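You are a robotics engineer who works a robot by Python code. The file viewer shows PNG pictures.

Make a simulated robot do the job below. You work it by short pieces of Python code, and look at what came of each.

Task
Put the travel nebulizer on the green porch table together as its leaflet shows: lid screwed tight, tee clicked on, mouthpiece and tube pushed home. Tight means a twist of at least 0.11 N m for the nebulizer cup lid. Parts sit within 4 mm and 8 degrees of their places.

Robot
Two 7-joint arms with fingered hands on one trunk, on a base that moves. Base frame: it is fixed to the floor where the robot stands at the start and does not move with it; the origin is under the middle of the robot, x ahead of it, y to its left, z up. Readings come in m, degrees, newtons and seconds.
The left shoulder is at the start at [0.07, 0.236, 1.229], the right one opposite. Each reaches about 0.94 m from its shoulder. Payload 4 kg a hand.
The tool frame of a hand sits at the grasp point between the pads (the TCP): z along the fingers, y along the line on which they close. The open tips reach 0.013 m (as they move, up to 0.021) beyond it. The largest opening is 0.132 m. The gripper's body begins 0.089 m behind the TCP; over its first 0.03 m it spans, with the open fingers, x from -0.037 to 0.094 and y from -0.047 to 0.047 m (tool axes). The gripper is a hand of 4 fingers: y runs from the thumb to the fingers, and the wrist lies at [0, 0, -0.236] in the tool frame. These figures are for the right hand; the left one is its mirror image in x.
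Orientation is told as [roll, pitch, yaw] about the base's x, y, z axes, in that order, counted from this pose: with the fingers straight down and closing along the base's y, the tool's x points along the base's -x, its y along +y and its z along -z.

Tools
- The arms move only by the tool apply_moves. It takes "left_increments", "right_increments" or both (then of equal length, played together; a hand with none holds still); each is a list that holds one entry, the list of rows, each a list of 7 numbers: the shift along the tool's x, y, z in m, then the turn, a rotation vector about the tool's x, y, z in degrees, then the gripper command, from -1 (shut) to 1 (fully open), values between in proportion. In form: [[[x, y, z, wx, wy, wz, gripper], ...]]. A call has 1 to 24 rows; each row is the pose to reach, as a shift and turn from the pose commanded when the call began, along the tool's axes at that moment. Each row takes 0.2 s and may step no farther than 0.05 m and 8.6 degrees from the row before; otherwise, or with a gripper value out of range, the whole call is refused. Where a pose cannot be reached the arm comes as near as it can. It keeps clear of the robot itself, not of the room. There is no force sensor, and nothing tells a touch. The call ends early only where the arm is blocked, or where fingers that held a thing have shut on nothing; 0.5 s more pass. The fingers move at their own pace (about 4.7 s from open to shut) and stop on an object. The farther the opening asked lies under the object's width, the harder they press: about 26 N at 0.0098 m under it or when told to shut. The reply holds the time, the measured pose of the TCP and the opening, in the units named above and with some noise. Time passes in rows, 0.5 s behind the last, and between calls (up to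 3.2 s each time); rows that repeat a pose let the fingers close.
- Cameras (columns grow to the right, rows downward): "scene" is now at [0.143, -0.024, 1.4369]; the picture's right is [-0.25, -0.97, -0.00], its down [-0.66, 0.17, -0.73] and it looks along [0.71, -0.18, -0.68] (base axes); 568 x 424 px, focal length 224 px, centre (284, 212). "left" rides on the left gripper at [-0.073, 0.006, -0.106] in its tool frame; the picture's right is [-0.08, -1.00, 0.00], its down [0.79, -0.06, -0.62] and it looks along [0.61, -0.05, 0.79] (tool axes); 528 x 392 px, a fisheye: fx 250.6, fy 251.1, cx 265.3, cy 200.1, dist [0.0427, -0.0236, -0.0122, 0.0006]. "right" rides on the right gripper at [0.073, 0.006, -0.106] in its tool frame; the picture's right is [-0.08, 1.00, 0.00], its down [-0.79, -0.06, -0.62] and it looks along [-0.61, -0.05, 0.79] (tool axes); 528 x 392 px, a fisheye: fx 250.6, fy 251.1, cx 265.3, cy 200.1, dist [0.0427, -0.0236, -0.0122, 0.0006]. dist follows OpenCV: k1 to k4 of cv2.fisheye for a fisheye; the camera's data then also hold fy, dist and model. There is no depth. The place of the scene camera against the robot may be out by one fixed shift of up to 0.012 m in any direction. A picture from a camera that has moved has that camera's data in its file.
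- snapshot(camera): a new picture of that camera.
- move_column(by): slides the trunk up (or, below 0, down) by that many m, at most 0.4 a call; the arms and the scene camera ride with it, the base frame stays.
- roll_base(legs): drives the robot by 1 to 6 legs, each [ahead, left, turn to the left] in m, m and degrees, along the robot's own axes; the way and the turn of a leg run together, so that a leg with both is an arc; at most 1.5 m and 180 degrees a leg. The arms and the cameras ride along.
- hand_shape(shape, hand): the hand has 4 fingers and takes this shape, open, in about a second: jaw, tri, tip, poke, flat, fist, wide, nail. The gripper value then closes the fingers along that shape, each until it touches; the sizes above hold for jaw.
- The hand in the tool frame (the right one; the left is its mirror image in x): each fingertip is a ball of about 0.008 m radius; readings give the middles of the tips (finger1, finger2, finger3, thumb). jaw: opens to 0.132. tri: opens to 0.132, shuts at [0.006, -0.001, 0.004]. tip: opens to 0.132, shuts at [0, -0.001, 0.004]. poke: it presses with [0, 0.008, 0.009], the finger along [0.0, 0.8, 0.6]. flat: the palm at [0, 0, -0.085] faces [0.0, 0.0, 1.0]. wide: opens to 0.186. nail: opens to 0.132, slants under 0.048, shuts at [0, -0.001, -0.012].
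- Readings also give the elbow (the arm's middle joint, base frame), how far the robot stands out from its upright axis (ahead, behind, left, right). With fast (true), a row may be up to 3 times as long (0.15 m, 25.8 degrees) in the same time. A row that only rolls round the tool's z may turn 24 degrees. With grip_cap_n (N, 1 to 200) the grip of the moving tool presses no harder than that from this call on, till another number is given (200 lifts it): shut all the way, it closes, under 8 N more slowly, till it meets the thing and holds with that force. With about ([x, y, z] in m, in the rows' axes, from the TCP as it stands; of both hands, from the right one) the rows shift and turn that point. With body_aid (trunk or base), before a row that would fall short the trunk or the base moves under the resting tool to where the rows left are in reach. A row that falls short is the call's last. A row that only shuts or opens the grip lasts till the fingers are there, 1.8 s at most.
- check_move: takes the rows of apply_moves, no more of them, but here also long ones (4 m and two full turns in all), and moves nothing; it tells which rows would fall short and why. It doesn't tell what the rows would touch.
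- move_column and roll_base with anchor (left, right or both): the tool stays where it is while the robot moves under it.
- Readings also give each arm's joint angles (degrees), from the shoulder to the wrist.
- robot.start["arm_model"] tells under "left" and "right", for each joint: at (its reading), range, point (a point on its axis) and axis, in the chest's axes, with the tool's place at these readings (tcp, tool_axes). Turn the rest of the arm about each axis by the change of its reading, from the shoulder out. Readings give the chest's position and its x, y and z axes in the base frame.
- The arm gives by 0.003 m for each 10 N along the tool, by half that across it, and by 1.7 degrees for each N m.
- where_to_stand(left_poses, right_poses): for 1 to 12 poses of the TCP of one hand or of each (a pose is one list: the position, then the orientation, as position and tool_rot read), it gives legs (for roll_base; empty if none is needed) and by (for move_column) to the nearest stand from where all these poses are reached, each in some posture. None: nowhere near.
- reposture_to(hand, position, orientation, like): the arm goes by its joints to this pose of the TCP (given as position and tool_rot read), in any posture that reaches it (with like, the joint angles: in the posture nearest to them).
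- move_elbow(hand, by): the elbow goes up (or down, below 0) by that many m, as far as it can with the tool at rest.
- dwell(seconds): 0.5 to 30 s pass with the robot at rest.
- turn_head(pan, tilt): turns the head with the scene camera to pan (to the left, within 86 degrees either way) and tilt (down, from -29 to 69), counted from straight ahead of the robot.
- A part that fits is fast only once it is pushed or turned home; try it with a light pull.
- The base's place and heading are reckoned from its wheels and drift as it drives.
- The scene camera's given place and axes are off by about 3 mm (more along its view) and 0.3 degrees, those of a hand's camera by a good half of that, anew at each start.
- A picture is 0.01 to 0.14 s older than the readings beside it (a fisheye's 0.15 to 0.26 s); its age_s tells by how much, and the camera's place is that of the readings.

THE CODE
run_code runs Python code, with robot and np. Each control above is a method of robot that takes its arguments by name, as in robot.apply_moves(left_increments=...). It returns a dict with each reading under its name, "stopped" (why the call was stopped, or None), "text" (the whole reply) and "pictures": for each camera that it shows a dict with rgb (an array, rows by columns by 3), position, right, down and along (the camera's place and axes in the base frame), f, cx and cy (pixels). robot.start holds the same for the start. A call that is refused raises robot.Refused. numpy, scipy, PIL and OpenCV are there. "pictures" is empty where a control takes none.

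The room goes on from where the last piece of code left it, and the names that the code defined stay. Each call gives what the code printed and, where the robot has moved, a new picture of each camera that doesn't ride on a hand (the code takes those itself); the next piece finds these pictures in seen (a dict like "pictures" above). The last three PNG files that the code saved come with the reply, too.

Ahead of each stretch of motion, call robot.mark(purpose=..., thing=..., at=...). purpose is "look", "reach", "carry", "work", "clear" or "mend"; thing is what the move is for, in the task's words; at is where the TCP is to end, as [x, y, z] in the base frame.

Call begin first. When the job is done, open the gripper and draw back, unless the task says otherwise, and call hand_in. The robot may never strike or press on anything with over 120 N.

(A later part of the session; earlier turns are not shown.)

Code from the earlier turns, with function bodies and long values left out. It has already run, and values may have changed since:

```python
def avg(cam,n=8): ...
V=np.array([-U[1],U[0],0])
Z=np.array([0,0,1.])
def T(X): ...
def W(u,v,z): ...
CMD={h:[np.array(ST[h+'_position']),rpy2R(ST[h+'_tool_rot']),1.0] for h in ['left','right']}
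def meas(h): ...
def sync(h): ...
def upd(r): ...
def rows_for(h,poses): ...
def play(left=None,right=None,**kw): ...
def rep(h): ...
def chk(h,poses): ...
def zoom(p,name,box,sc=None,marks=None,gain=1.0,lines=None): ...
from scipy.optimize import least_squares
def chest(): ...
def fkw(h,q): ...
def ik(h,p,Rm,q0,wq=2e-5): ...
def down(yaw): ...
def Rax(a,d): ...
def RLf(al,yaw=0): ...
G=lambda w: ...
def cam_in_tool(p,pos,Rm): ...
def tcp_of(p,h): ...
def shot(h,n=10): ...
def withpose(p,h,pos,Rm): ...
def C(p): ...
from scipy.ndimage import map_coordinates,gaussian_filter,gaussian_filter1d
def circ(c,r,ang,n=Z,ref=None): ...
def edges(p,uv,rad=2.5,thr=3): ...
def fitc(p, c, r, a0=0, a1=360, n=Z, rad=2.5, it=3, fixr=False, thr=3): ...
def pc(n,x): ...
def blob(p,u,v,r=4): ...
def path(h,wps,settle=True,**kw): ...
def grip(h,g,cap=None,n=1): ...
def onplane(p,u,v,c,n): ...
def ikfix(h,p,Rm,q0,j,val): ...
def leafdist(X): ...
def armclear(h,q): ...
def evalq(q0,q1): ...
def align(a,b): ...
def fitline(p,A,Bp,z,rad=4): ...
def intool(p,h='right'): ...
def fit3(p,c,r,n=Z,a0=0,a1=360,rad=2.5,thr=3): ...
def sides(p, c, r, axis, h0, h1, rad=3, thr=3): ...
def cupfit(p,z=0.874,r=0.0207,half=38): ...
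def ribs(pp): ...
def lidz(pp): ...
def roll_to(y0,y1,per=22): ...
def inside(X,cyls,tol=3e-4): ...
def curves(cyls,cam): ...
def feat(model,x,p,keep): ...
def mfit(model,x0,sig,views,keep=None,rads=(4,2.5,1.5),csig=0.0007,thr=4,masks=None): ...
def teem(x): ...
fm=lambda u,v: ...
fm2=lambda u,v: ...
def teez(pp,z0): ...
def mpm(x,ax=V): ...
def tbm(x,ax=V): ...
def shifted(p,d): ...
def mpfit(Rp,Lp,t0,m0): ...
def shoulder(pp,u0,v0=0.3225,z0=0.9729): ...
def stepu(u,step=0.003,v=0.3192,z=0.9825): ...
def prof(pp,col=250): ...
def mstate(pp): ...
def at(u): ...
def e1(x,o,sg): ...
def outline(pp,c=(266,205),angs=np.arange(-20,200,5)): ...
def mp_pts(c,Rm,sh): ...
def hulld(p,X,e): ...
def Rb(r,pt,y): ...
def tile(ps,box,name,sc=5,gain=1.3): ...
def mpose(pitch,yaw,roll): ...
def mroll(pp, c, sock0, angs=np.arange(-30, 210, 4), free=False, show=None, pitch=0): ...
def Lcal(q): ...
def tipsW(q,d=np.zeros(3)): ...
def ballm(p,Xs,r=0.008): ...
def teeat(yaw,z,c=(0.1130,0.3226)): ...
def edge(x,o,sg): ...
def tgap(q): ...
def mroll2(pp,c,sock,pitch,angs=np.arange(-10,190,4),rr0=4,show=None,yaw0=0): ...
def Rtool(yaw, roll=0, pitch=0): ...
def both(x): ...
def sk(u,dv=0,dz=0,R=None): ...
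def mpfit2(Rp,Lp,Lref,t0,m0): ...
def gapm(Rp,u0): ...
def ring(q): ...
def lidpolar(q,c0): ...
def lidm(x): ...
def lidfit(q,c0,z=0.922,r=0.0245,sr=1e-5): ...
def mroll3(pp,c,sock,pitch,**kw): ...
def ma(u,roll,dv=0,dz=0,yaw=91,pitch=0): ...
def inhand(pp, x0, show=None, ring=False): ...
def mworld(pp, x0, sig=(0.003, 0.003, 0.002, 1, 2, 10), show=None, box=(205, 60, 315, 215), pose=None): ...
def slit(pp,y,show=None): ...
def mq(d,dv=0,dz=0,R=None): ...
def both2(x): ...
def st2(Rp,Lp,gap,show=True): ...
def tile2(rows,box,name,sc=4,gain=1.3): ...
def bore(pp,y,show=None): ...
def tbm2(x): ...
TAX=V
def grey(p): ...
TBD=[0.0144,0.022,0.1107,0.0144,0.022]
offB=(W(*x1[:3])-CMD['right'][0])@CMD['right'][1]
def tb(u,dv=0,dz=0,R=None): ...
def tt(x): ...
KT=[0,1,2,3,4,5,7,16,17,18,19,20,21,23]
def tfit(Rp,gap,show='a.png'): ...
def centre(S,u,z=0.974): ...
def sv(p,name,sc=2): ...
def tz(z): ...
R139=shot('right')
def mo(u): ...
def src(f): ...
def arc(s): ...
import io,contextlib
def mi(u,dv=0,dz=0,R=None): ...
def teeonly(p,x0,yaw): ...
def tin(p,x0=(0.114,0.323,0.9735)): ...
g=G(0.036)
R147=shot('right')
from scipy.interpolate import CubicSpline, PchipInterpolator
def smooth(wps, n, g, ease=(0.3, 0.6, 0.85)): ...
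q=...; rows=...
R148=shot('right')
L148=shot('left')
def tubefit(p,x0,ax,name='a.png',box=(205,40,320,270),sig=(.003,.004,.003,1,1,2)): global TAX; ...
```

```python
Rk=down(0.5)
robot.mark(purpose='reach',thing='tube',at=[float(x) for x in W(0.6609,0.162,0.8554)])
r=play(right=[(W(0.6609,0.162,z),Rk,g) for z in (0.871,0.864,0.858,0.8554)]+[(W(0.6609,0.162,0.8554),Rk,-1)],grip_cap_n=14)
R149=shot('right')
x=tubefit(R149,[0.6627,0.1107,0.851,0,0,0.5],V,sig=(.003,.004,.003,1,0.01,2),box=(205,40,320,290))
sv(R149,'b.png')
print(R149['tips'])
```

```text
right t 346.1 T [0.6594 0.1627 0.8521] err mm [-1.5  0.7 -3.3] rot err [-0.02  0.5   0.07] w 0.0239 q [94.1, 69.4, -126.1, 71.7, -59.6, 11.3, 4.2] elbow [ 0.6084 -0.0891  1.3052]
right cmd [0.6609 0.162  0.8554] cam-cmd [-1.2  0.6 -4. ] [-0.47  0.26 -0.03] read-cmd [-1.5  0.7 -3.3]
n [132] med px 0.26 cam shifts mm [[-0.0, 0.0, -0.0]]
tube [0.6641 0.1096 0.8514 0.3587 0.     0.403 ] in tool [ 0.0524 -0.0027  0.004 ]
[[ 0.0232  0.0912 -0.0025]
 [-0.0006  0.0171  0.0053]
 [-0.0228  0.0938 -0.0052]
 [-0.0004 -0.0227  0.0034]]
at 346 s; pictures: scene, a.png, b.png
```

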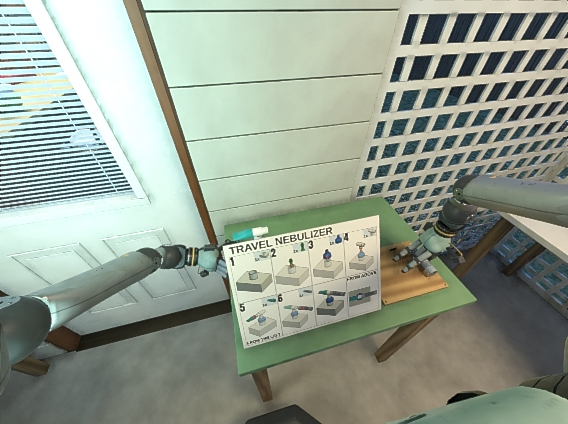

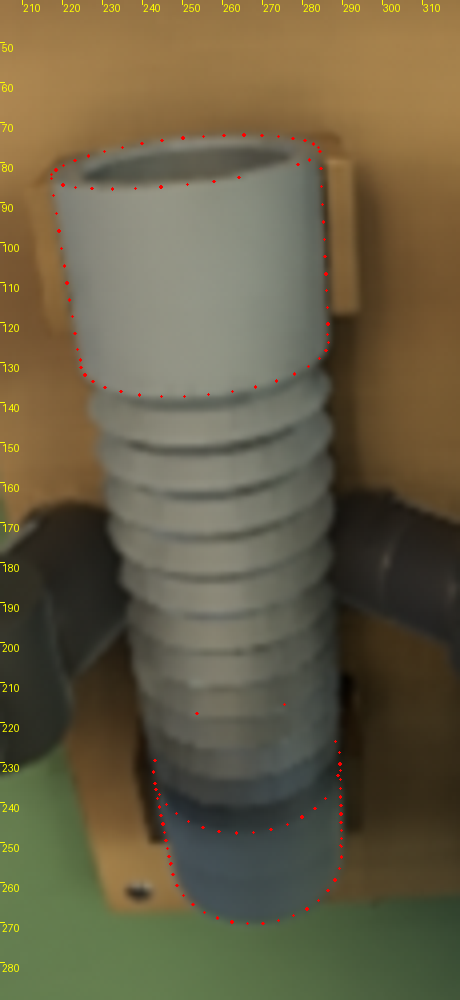

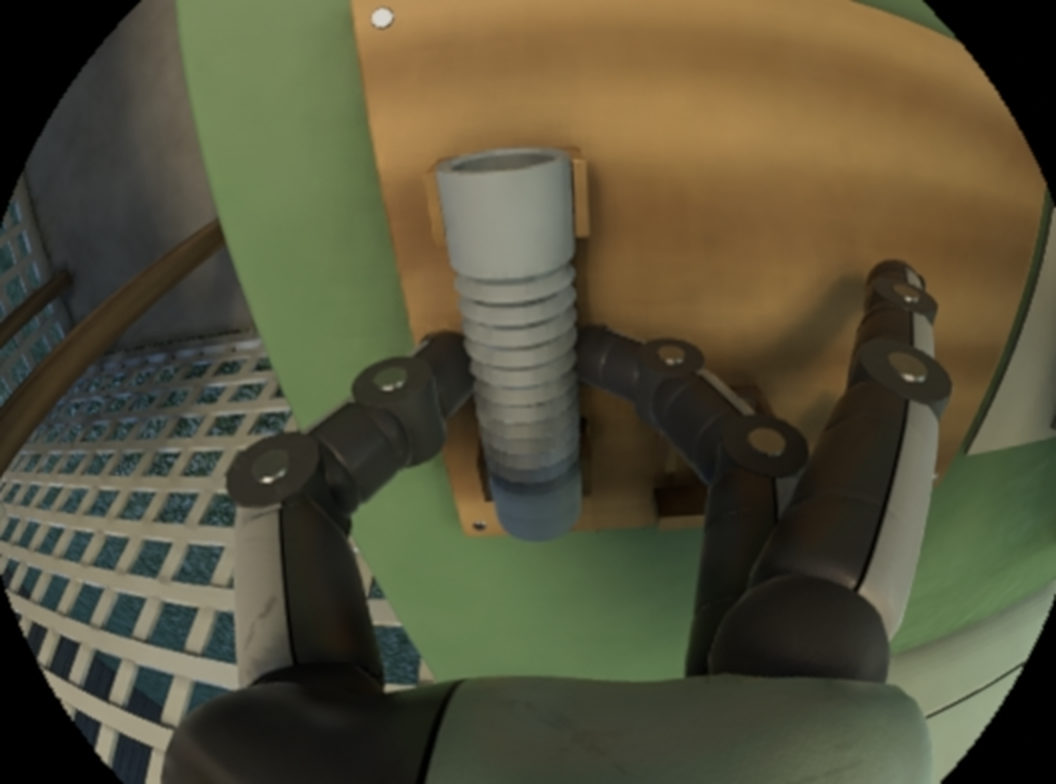

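```python
offB=np.array([0.0524,-0.0026,0.004]); Rb_=Rtool(-88.6,0,0)
e_=T(tb(0.160,dv=-0.0014,dz=-0.0004)[0]); print(e_)
rows0=[(W(0.6609,0.162,z),Rk,-1) for z in (0.858,0.863,0.870,0.878)]
rows,q=smooth([(0.6609,0.162,0.8554,0.5,0),(0.6609,0.162,0.885,0.5,0.13),(0.645,0.2,0.92,-7,0.09),(0.575,0.305,0.96,-30,0.135),(0.46,0.348,0.99,-54,0.13),(0.30,0.335,0.986,-80,0.16),(e_[0],e_[1],e_[2],-88.6,0.11)],24,-1)
print(np.round(q,3))
buf=io.StringIO()
with contextlib.redirect_stdout(buf): chk('right',rows)
print(buf.getvalue())
if 'would fall short' not in buf.getvalue():
    robot.mark(purpose='carry',thing='tube',at=[float(x) for x in tb(0.153,dv=-0.0014,dz=-0.0004)[0]])
    r=play(right=rows)
    r=play(right=[tb(u,dv=-0.0014,dz=-0.0004) for u in (0.1575,0.155,0.153)])
    R150=shot('right'); L150=shot('left')
    x=tfit(R150,0.0275)
    sv(R150,'b.png')
```

```text
[0.2123 0.3256 0.9776]
max step 0.0387 max turn 6.65
[[  0.661   0.162   0.855   0.5  ]
 [  0.661   0.162   0.857   0.5  ]
 [  0.661   0.162   0.86    0.5  ]
 [  0.661   0.162   0.867   0.5  ]
 [  0.661   0.162   0.876   0.5  ]
 [  0.661   0.162   0.885   0.496]
 [  0.657   0.171   0.899  -1.263]
 [  0.65    0.19    0.913  -4.95 ]
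 [  0.64    0.211   0.926  -9.097]
 [  0.625   0.24    0.937 -14.603]
 [  0.605   0.272   0.947 -21.066]
 [  0.583   0.298   0.957 -27.714]
 [  0.559   0.316   0.966 -34.077]
 [  0.529   0.331   0.977 -40.667]
 [  0.496   0.343   0.986 -47.28 ]
 [  0.462   0.348   0.99  -53.626]
 [  0.428   0.347   0.99  -59.899]
 [  0.391   0.344   0.989 -66.289]
 [  0.355   0.341   0.988 -72.307]
 [  0.32    0.337   0.987 -77.462]
 [  0.288   0.334   0.985 -81.36 ]
 [  0.259   0.331   0.983 -84.588]
 [  0.236   0.328   0.981 -86.843]
 [  0.22    0.327   0.979 -88.095]
 [  0.212   0.326   0.978 -88.6  ]]
every row is in reach
right fingertips at the last pose, as now bent (base frame): [[0.82, -0.001, 0.98], [0.778, -0.067, 0.972], [0.852, -0.035, 0.981], [0.748, -0.092, 0.974]]

right t 352.1 T [0.2127 0.3274 0.9773] err mm [ 0.4  1.8 -0.3] rot err [-0.17  0.51 -0.13] w 0.0238 q [102.0, 19.4, -116.4, 72.2, -71.8, 17.8, 141.8] elbow [0.3794 0.1    1.3673]
right t 353.1 T [0.2053 0.3268 0.9778] err mm [-0.   1.3  0.2] rot err [-0.09  0.58 -0.33] w 0.0238 q [101.8, 18.6, -116.0, 71.9, -72.0, 17.7, 142.3] elbow [0.3764 0.1004 1.3635]
right cmd [0.2053 0.3255 0.9776] cam-cmd [ 1.5  2.1 -2. ] [-0.45  0.28 -0.19] read-cmd [-0.   1.3  0.2]
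left cmd [0.055  0.3217 0.86  ] cam-cmd [-0.3 -0.6  2.3] [-0.72 -0.25  0.07] read-cmd [ 0.  -0.5  1.2]
n [161] med px 0.20 cam shifts mm [[0.0, 0.0, 0.0]]
tee [0.1113 0.3201 0.9727 1.1296] gap,dv,dz [27.4  1.   1.1] pitch,yaw [-0.1  0. ]
at 353 s; pictures: scene, a.png, b.png
```

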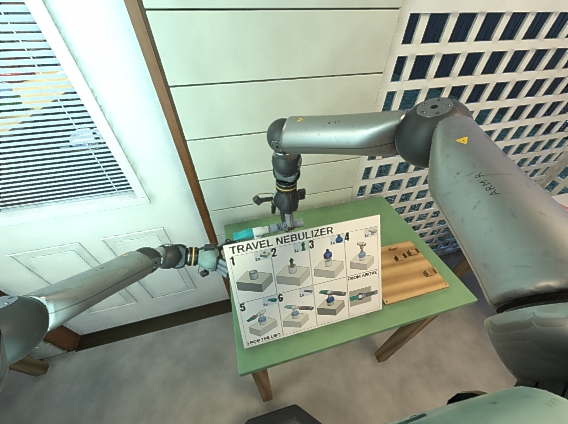

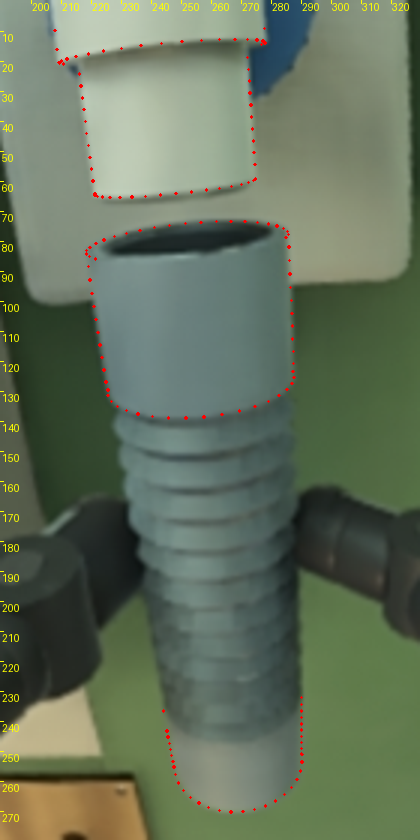

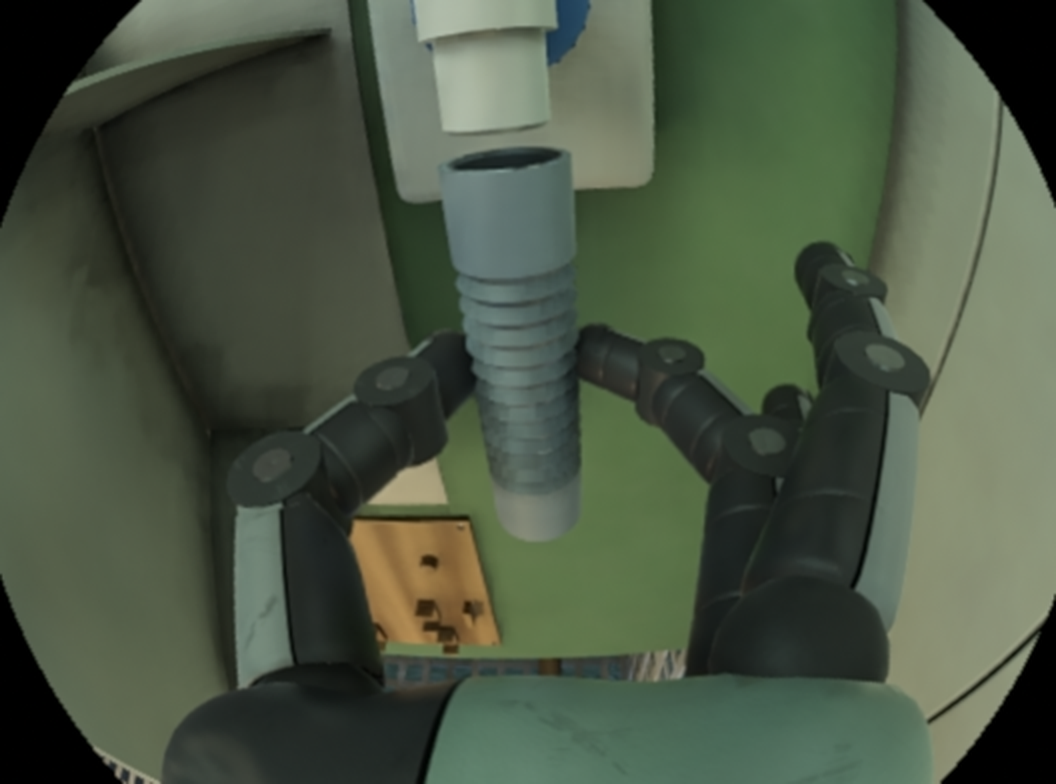

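```python
dvb,dzb=-0.0023,-0.0008
robot.mark(purpose='work',thing='tube',at=[float(x) for x in tb(0.1235,dv=dvb,dz=dzb)[0]])
r=play(right=[tb(u,dv=dvb,dz=dzb) for u in (0.151,0.149,0.147,0.145,0.143,0.141,0.139,0.137)])
R151=shot('right'); L151=shot('left')
x=tfit(R151,0.0115)
print(tgap(L151),ring(L151))
sv(R151,'b.png')
```

```text
right t 354.9 T [0.1894 0.3259 0.977 ] err mm [ 0.1  1.6 -0.2] rot err [-0.09  0.58 -0.33] w 0.0235 q [101.4, 16.8, -115.2, 71.5, -72.4, 17.5, 143.7] elbow [0.3645 0.1023 1.3638]
right cmd [0.1893 0.3242 0.9772] cam-cmd [ 0.5  0.5 -1.3] [-0.55  0.31 -0.2 ] read-cmd [ 0.1  1.6 -0.2]
left cmd [0.055  0.3217 0.86  ] cam-cmd [ 0.3 -1.1  1.6] [-0.6  -0.23  0.01] read-cmd [-0.  -0.5  1.2]
n [143] med px 0.21 cam shifts mm [[0.0, 0.0, 0.0]]
tee [0.1114 0.3211 0.9737 1.2172] gap,dv,dz [11.3 -0.2  1. ] pitch,yaw [ 1.4 -0.7]
('stem edge', np.float64(267.5), 'bar edge', np.float64(288.15)) (np.float64(288.25), np.float64(306.4), np.float64(18.15))
at 355 s; pictures: scene, a.png, b.png
```

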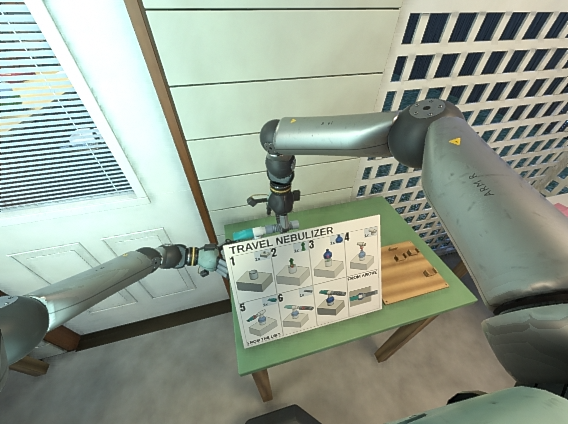

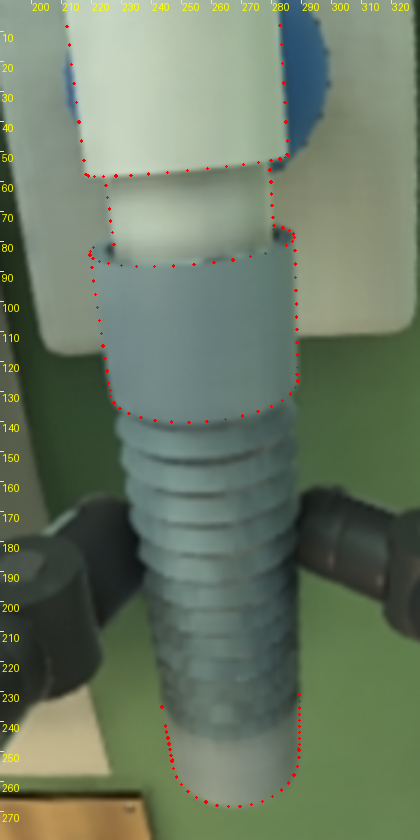

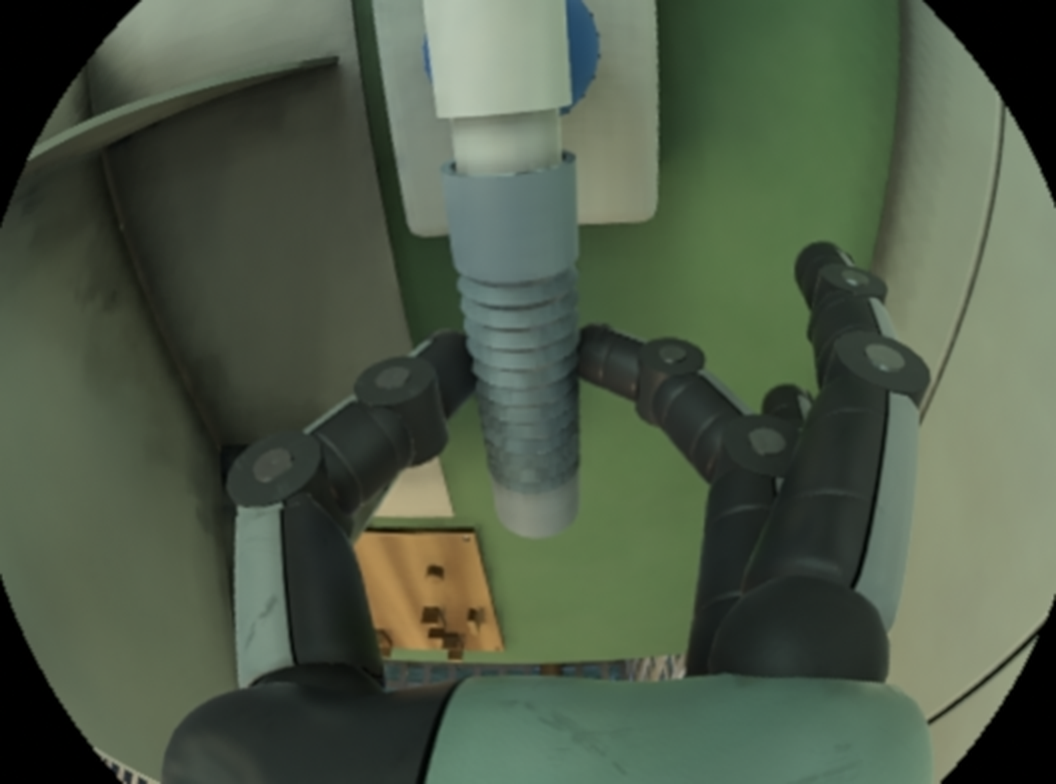

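```python
dvb,dzb=-0.0020,-0.0002
r=play(right=[tb(u,dv=dvb,dz=dzb) for u in (0.135,0.133,0.131,0.129,0.127,0.1255,0.124,0.123)])
R152=shot('right'); L152=shot('left')
x=tfit(R152,0.0002)
print(tgap(L152),ring(L152))
sv(R152,'b.png')
tile([L148,L151,L152],(220,230,290,355),'c.png',5,gain=1.3)
```

```text
right t 356.9 T [0.1784 0.3252 0.9787] err mm [3.1 0.9 0.9] rot err [-0.32  0.38 -0.33] w 0.0235 q [101.1, 15.1, -114.8, 70.1, -73.0, 17.6, 144.1] elbow [0.3537 0.1069 1.3637]
right cmd [0.1753 0.3243 0.9778] cam-cmd [ 4.   1.4 -1.5] [-0.48 -0.03 -0.38] read-cmd [3.1 0.9 0.9]
left cmd [0.055  0.3217 0.86  ] cam-cmd [ 0.3 -1.   1.6] [-0.6  -0.15  0.04] read-cmd [ 0.  -0.5  1.2]
n [112] med px 0.19 cam shifts mm [[0.0, 0.0, 0.0]]
tee [0.1108 0.3204 0.9734 1.0771] gap,dv,dz [4.2 0.2 0.4] pitch,yaw [ 1.9 -0.1]
('stem edge', np.float64(267.6), 'bar edge', np.float64(288.2)) (np.float64(288.3), np.float64(306.25), np.float64(17.95))
at 357 s; pictures: scene, a.png, b.png, c.png
```

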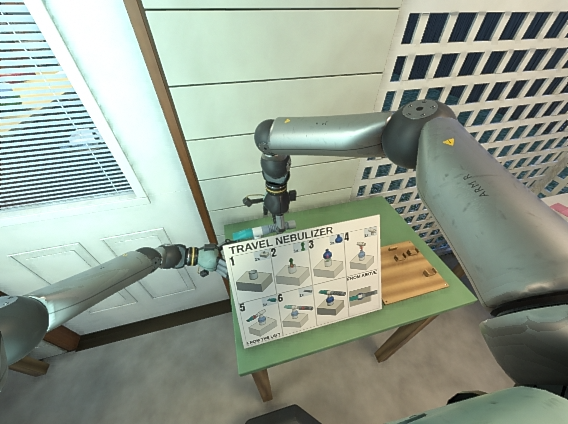

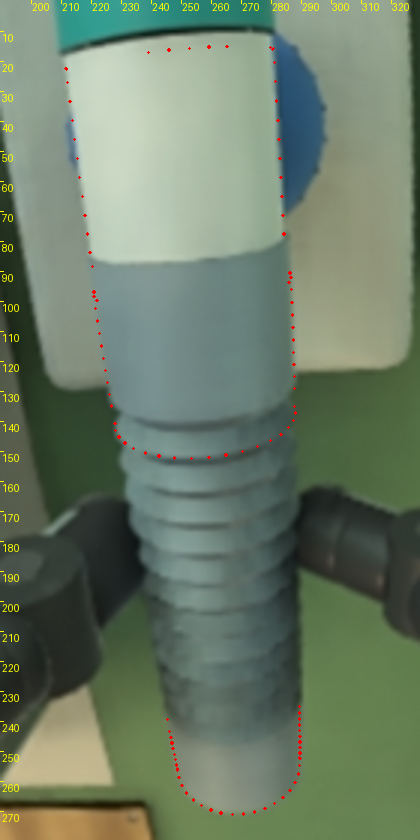

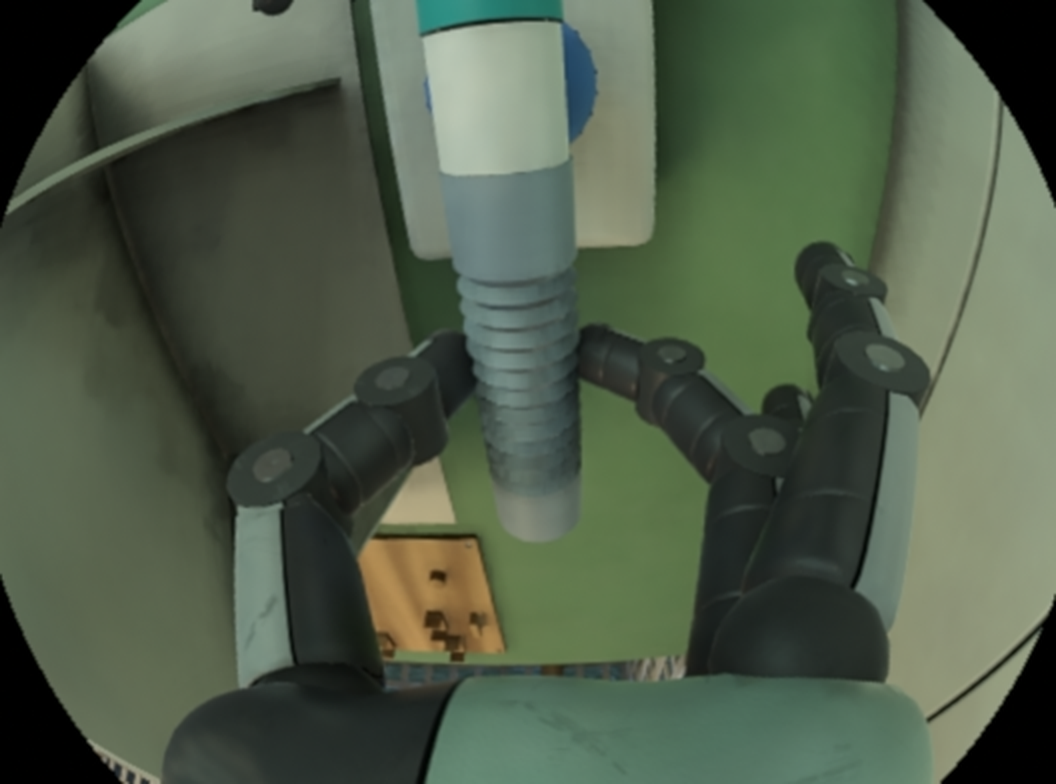

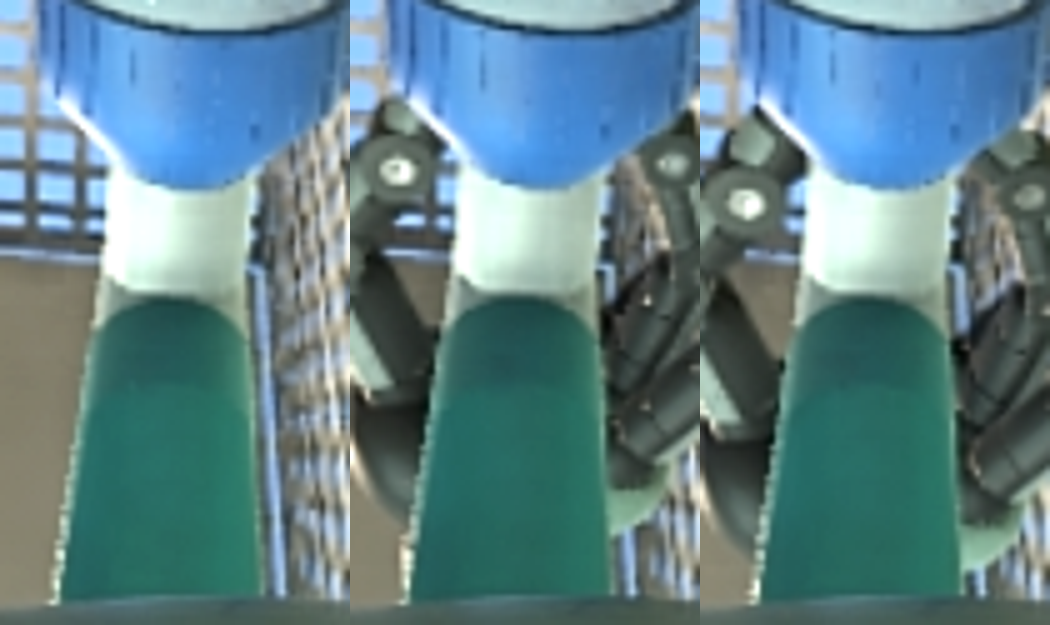

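```python
pn=tb(0.1252,dv=dvb,dz=dzb)[0]
robot.mark(purpose='clear',thing='tube',at=[float(x) for x in pn])
r=play(right=[(pn,Rb_,-1),(pn,Rb_,g)])
R153=shot('right'); L153=shot('left')
x=tfit(R153,0.0002)
print(tgap(L153),ring(L153))
tile([R152,R153],(200,0,310,280),'b.png',4,gain=1.1)
S153=avg('scene')
zoom(S153,'c.png',(215,195,325,250),gain=1.0)
```

```text
right t 358.5 T [0.1764 0.3262 0.9766] err mm [-1.1  1.9 -1.2] rot err [-0.23  0.59 -0.23] w 0.037 q [101.1, 15.2, -114.7, 70.3, -72.8, 17.6, 144.1] elbow [0.3558 0.1011 1.3643]
right cmd [0.1775 0.3243 0.9778] cam-cmd [-0.2  2.8  0.1] [-0.43  0.28 -0.25] read-cmd [-1.1  1.9 -1.2]
left cmd [0.055  0.3217 0.86  ] cam-cmd [ 0.3 -1.1  1.6] [-0.6  -0.23  0.01] read-cmd [-0.  -0.5  1.2]
n [137] med px 0.17 cam shifts mm [[-0.0, 0.0, 0.0]]
tee [0.1141 0.3201 0.9732 1.1313] gap,dv,dz [-0.3 -0.2  0.2] pitch,yaw [0.6 0.4]
('stem edge', np.float64(267.45), 'bar edge', np.float64(288.1)) (np.float64(288.2), np.float64(306.1), np.float64(17.9))
at 358 s; pictures: scene, a.png, b.png, c.png
```

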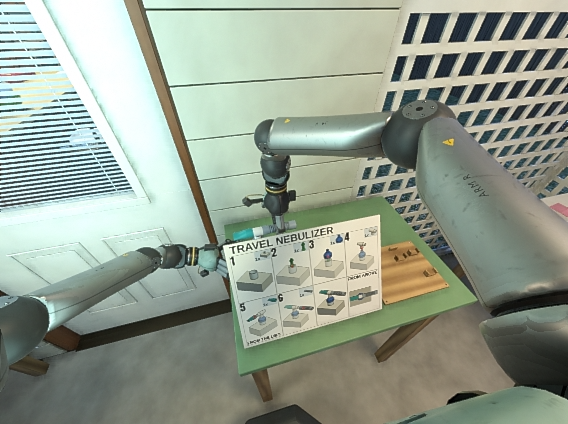

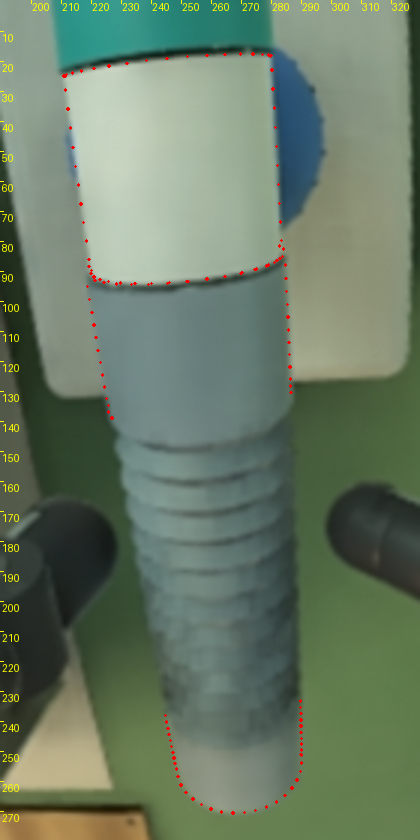

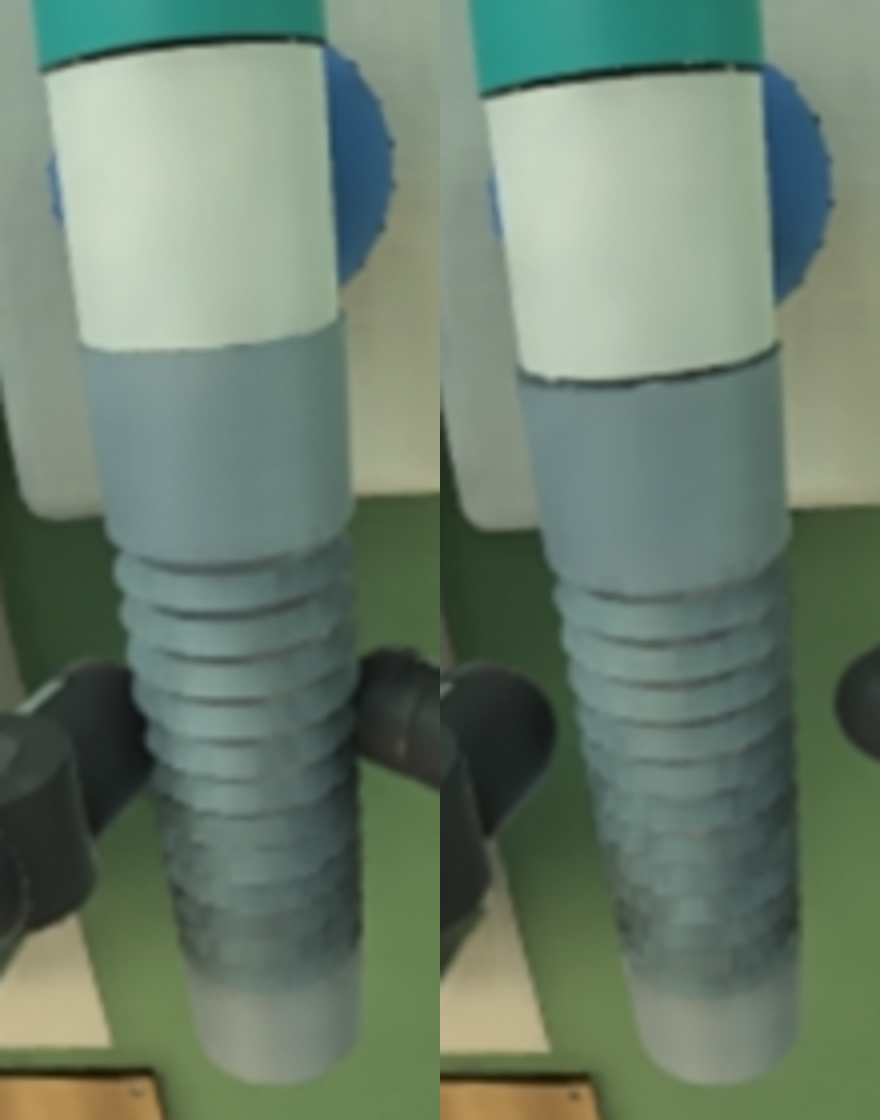

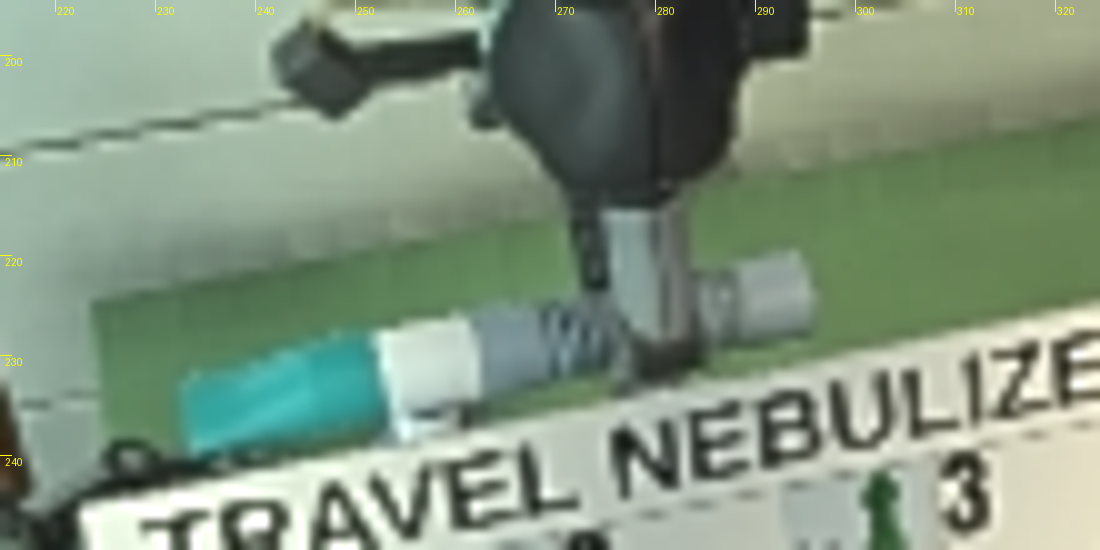

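```python
p0=CMD['right'][0].copy(); p1=W(0.1133,0.3228,0.978)
robot.mark(purpose='reach',thing='tee',at=[float(x) for x in p1])
g2=G(0.042)
r=play(right=[(p0+(p1-p0)*s-V*0.0006*np.sin(np.pi*s),down(-88.8),g2) for s in (0.06,0.2,0.4,0.6,0.78,0.91,0.975,1.0)])
R154=shot('right'); L154=shot('left')
x=tfit(R154,0.0002)
print(tgap(L154),ring(L154))
print([np.round(T(x),4) for x in tipsW(R154)])
_=lidfit(R154,(0.112,0.3215)); _=lidfit(R139,(0.112,0.3215))
sv(R154,'b.png')
tile([R139,R154],(180,20,340,240),'c.png',4,gain=1.0)
```

```text
right t 360.5 T [0.1112 0.3231 0.9785] err mm [-2.1  0.3  0.5] rot err [-0.23  0.59 -0.03] w 0.0425 q [100.1, 6.5, -114.1, 64.8, -73.1, 19.0, 147.7] elbow [0.3001 0.1105 1.3581]
right cmd [0.1133 0.3228 0.978 ] cam-cmd [-1.5  1.7 -0.5] [-0.52  0.23  0.09] read-cmd [-2.1  0.3  0.5]
left cmd [0.055  0.3217 0.86  ] cam-cmd [ 0.3 -1.1  1.6] [-0.6  -0.24  0.01] read-cmd [-0.1 -0.5  1.2]
n [113] med px 0.18 cam shifts mm [[-0.0, 0.0, 0.0]]
tee [0.1145 0.3207 0.9736 1.1272] gap,dv,dz [-2.4  0.1  2. ] pitch,yaw [1.1 0.3]
('stem edge', np.float64(267.35), 'bar edge', np.float64(288.15)) (np.float64(288.2), np.float64(306.15), np.float64(17.95))
[array([0.0889, 0.4223, 0.9884]), array([0.1124, 0.3514, 0.9727]), array([0.1337, 0.425 , 0.9899]), array([0.1139, 0.2926, 0.9756])]
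n [7] med px 0.47 cam shifts mm [[0.0, 0.0, 0.0]]
[0.1064 0.3201 0.922  0.0245 0.016 ]
n [12] med px 0.21 cam shifts mm [[-0.0, -0.0, -0.0]]
[0.1122 0.3219 0.922  0.0245 0.016 ]
at 361 s; pictures: scene, a.png, b.png, c.png
```

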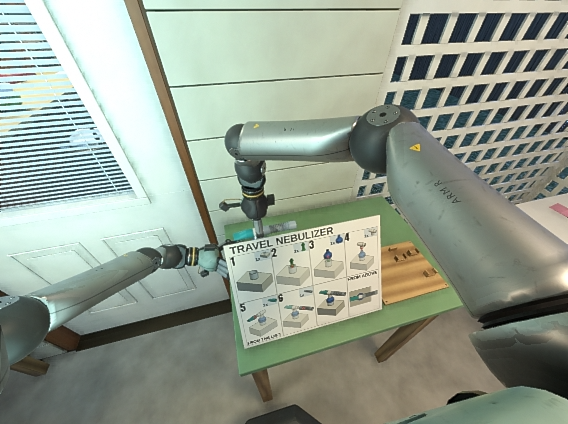

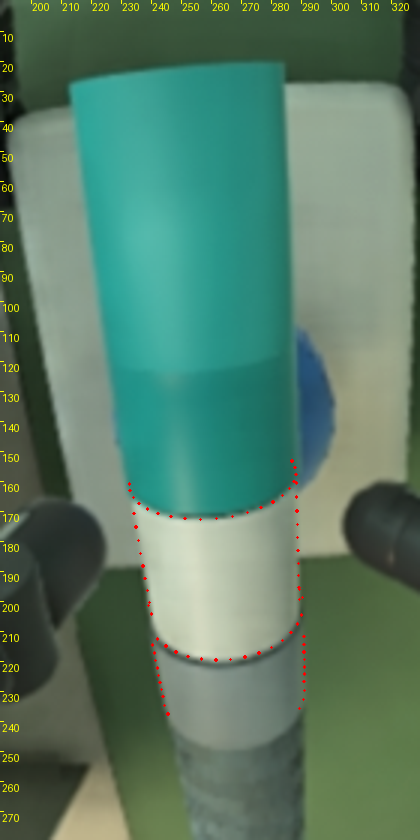

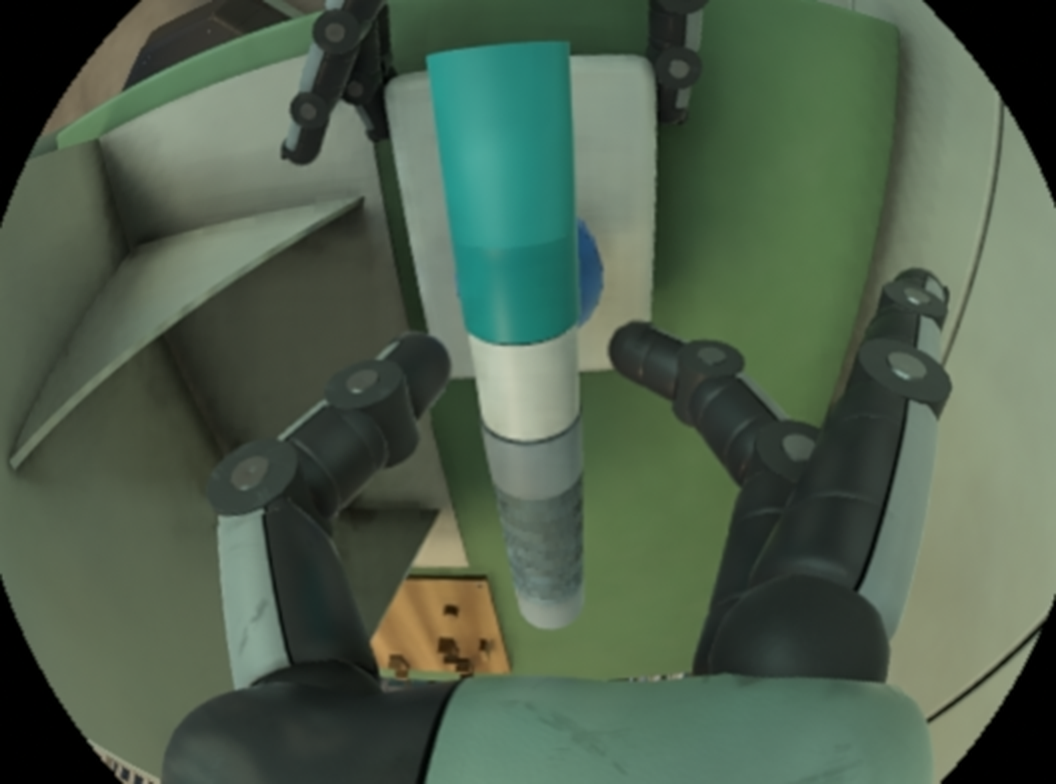

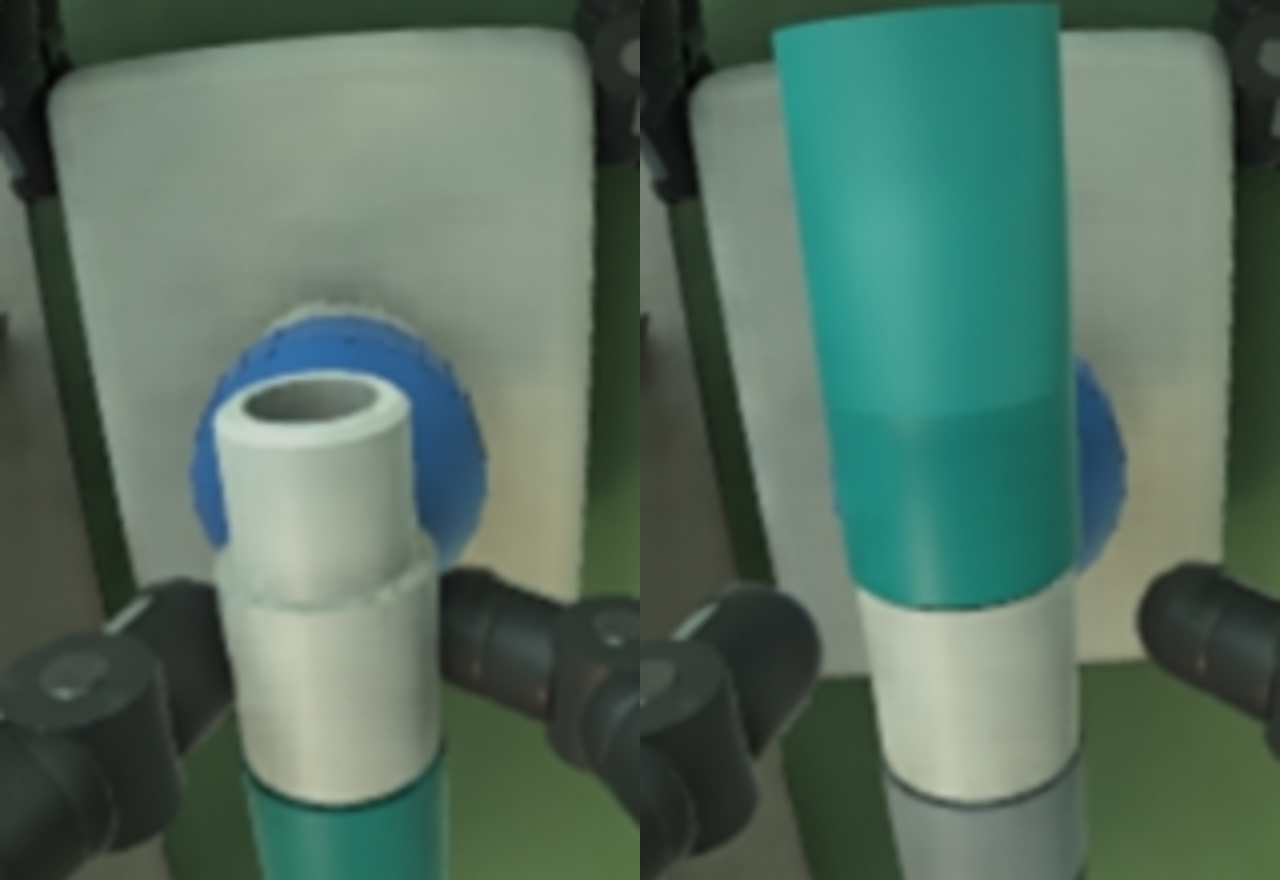

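```python
Rq=down(-88.8)
robot.mark(purpose='work',thing='tee',at=[float(x) for x in p1+Z*0.002])
r=play(right=[(p1,Rq,-1)],grip_cap_n=20)
R155=shot('right'); L155=shot('left')
print(tgap(L155),ring(L155), R155['tips'])
```

```text
right t 362.9 T [0.1113 0.3236 0.9767] err mm [-2.   0.8 -1.3] rot err [-0.17  0.51 -0.03] w 0.0237 q [100.1, 6.7, -114.0, 65.2, -73.0, 18.8, 147.9] elbow [0.301  0.1111 1.3585]
right cmd [0.1133 0.3228 0.978 ] cam-cmd [ 0.1  1.5 -1.4] [-0.43  0.34 -0.07] read-cmd [-2.   0.8 -1.3]
left cmd [0.055  0.3217 0.86  ] cam-cmd [ 0.3 -1.1  1.5] [-0.6  -0.26  0.01] read-cmd [-0.  -0.5  1.2]
('stem edge', np.float64(267.45), 'bar edge', np.float64(288.15)) (np.float64(288.25), np.float64(306.1), np.float64(17.85)) [[ 0.0231  0.0889 -0.0014]
 [ 0.0001  0.0164  0.0051]
 [-0.0225  0.081   0.0018]
 [-0.0004 -0.0212  0.002 ]]
at 363 s; pictures: scene
```

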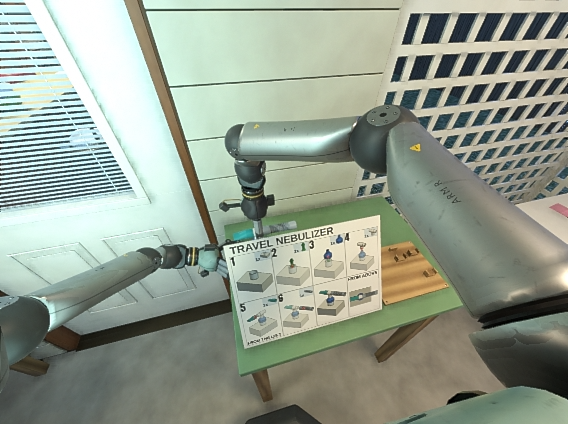

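```python
r=play(right=[(p1+Z*0.001,Rq,-1),(p1+Z*0.0021,Rq,-1)])
R156=shot('right'); L156=shot('left')
print(tgap(L156),ring(L156), R156['tips'])
tile([R154,R155,R156],(180,10,340,240),'a.png',3,gain=1.0)
tile([L154,L155,L156],(220,230,290,355),'c.png',5,gain=1.3)
import cv2
def shift(a,b,box):
    x0,y0,x1,y1=box
    A=a['rgb'].astype(np.float32).mean(2); Bm=b['rgb'].astype(np.float32).mean(2)
    yy,xx=np.mgrid[y0:y1,x0:x1]
    A=gaussian_filter(A,0.8);Bm=gaussian_filter(Bm,0.8)
    f_=lambda p:(map_coordinates(Bm,[yy+p[1],xx+p[0]],order=3)*p[2]+p[3]-A[y0:y1,x0:x1]).ravel()
    return least_squares(f_,[0.01,0.01,1,0],x_scale=[1,1,.1,10],loss='soft_l1',f_scale=3).x[:2].round(2)
for nm,bx in (('box corner L',(190,28,208,60)),('box corner R',(295,20,332,50)),('tee',(236,160,292,226)),('mp tip',(210,15,290,30))):
    print(nm,shift(R154,R155,bx),shift(R155,R156,bx))
print('left: tee',shift(L154,L155,(240,260,270,296)),shift(L155,L156,(240,260,270,296)),'lid',shift(L155,L156,(228,222,292,256)))
```

```text
right t 363.4 T [0.1119 0.3235 0.9772] err mm [-1.4  0.7 -2.9] rot err [-0.1   0.44 -0.13] w 0.0236 q [100.1, 6.9, -113.9, 65.3, -73.1, 18.7, 147.9] elbow [0.3042 0.1119 1.3596]
right cmd [0.1133 0.3228 0.9801] cam-cmd [ 0.7  1.4 -3.1] [-0.42  0.32 -0.08] read-cmd [-1.4  0.7 -2.9]
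left cmd [0.055  0.3217 0.86  ] cam-cmd [ 0.5 -0.9  1.9] [-0.59 -0.27 -0.02] read-cmd [ 0.1 -0.3  1.5]
('stem edge', np.float64(267.3), 'bar edge', np.float64(288.1)) (np.float64(288.15), np.float64(305.95), np.float64(17.8)) [[ 0.0231  0.0889 -0.0014]
 [ 0.0001  0.0164  0.0051]
 [-0.0221  0.0783  0.0035]
 [-0.0004 -0.0212  0.002 ]]
box corner L [-0.36  1.15] [ 0.01 -0.1 ]
box corner R [0.01 1.27] [-0.01 -0.09]
tee [0.13 2.74] [ 0.03 -0.06]
mp tip [0.07 2.28] [-0.   -0.06]
left: tee [0.01 0.01] [ 0.01 -0.05] lid [ 0.01 -0.03]
at 363 s; pictures: scene, a.png, c.png
```

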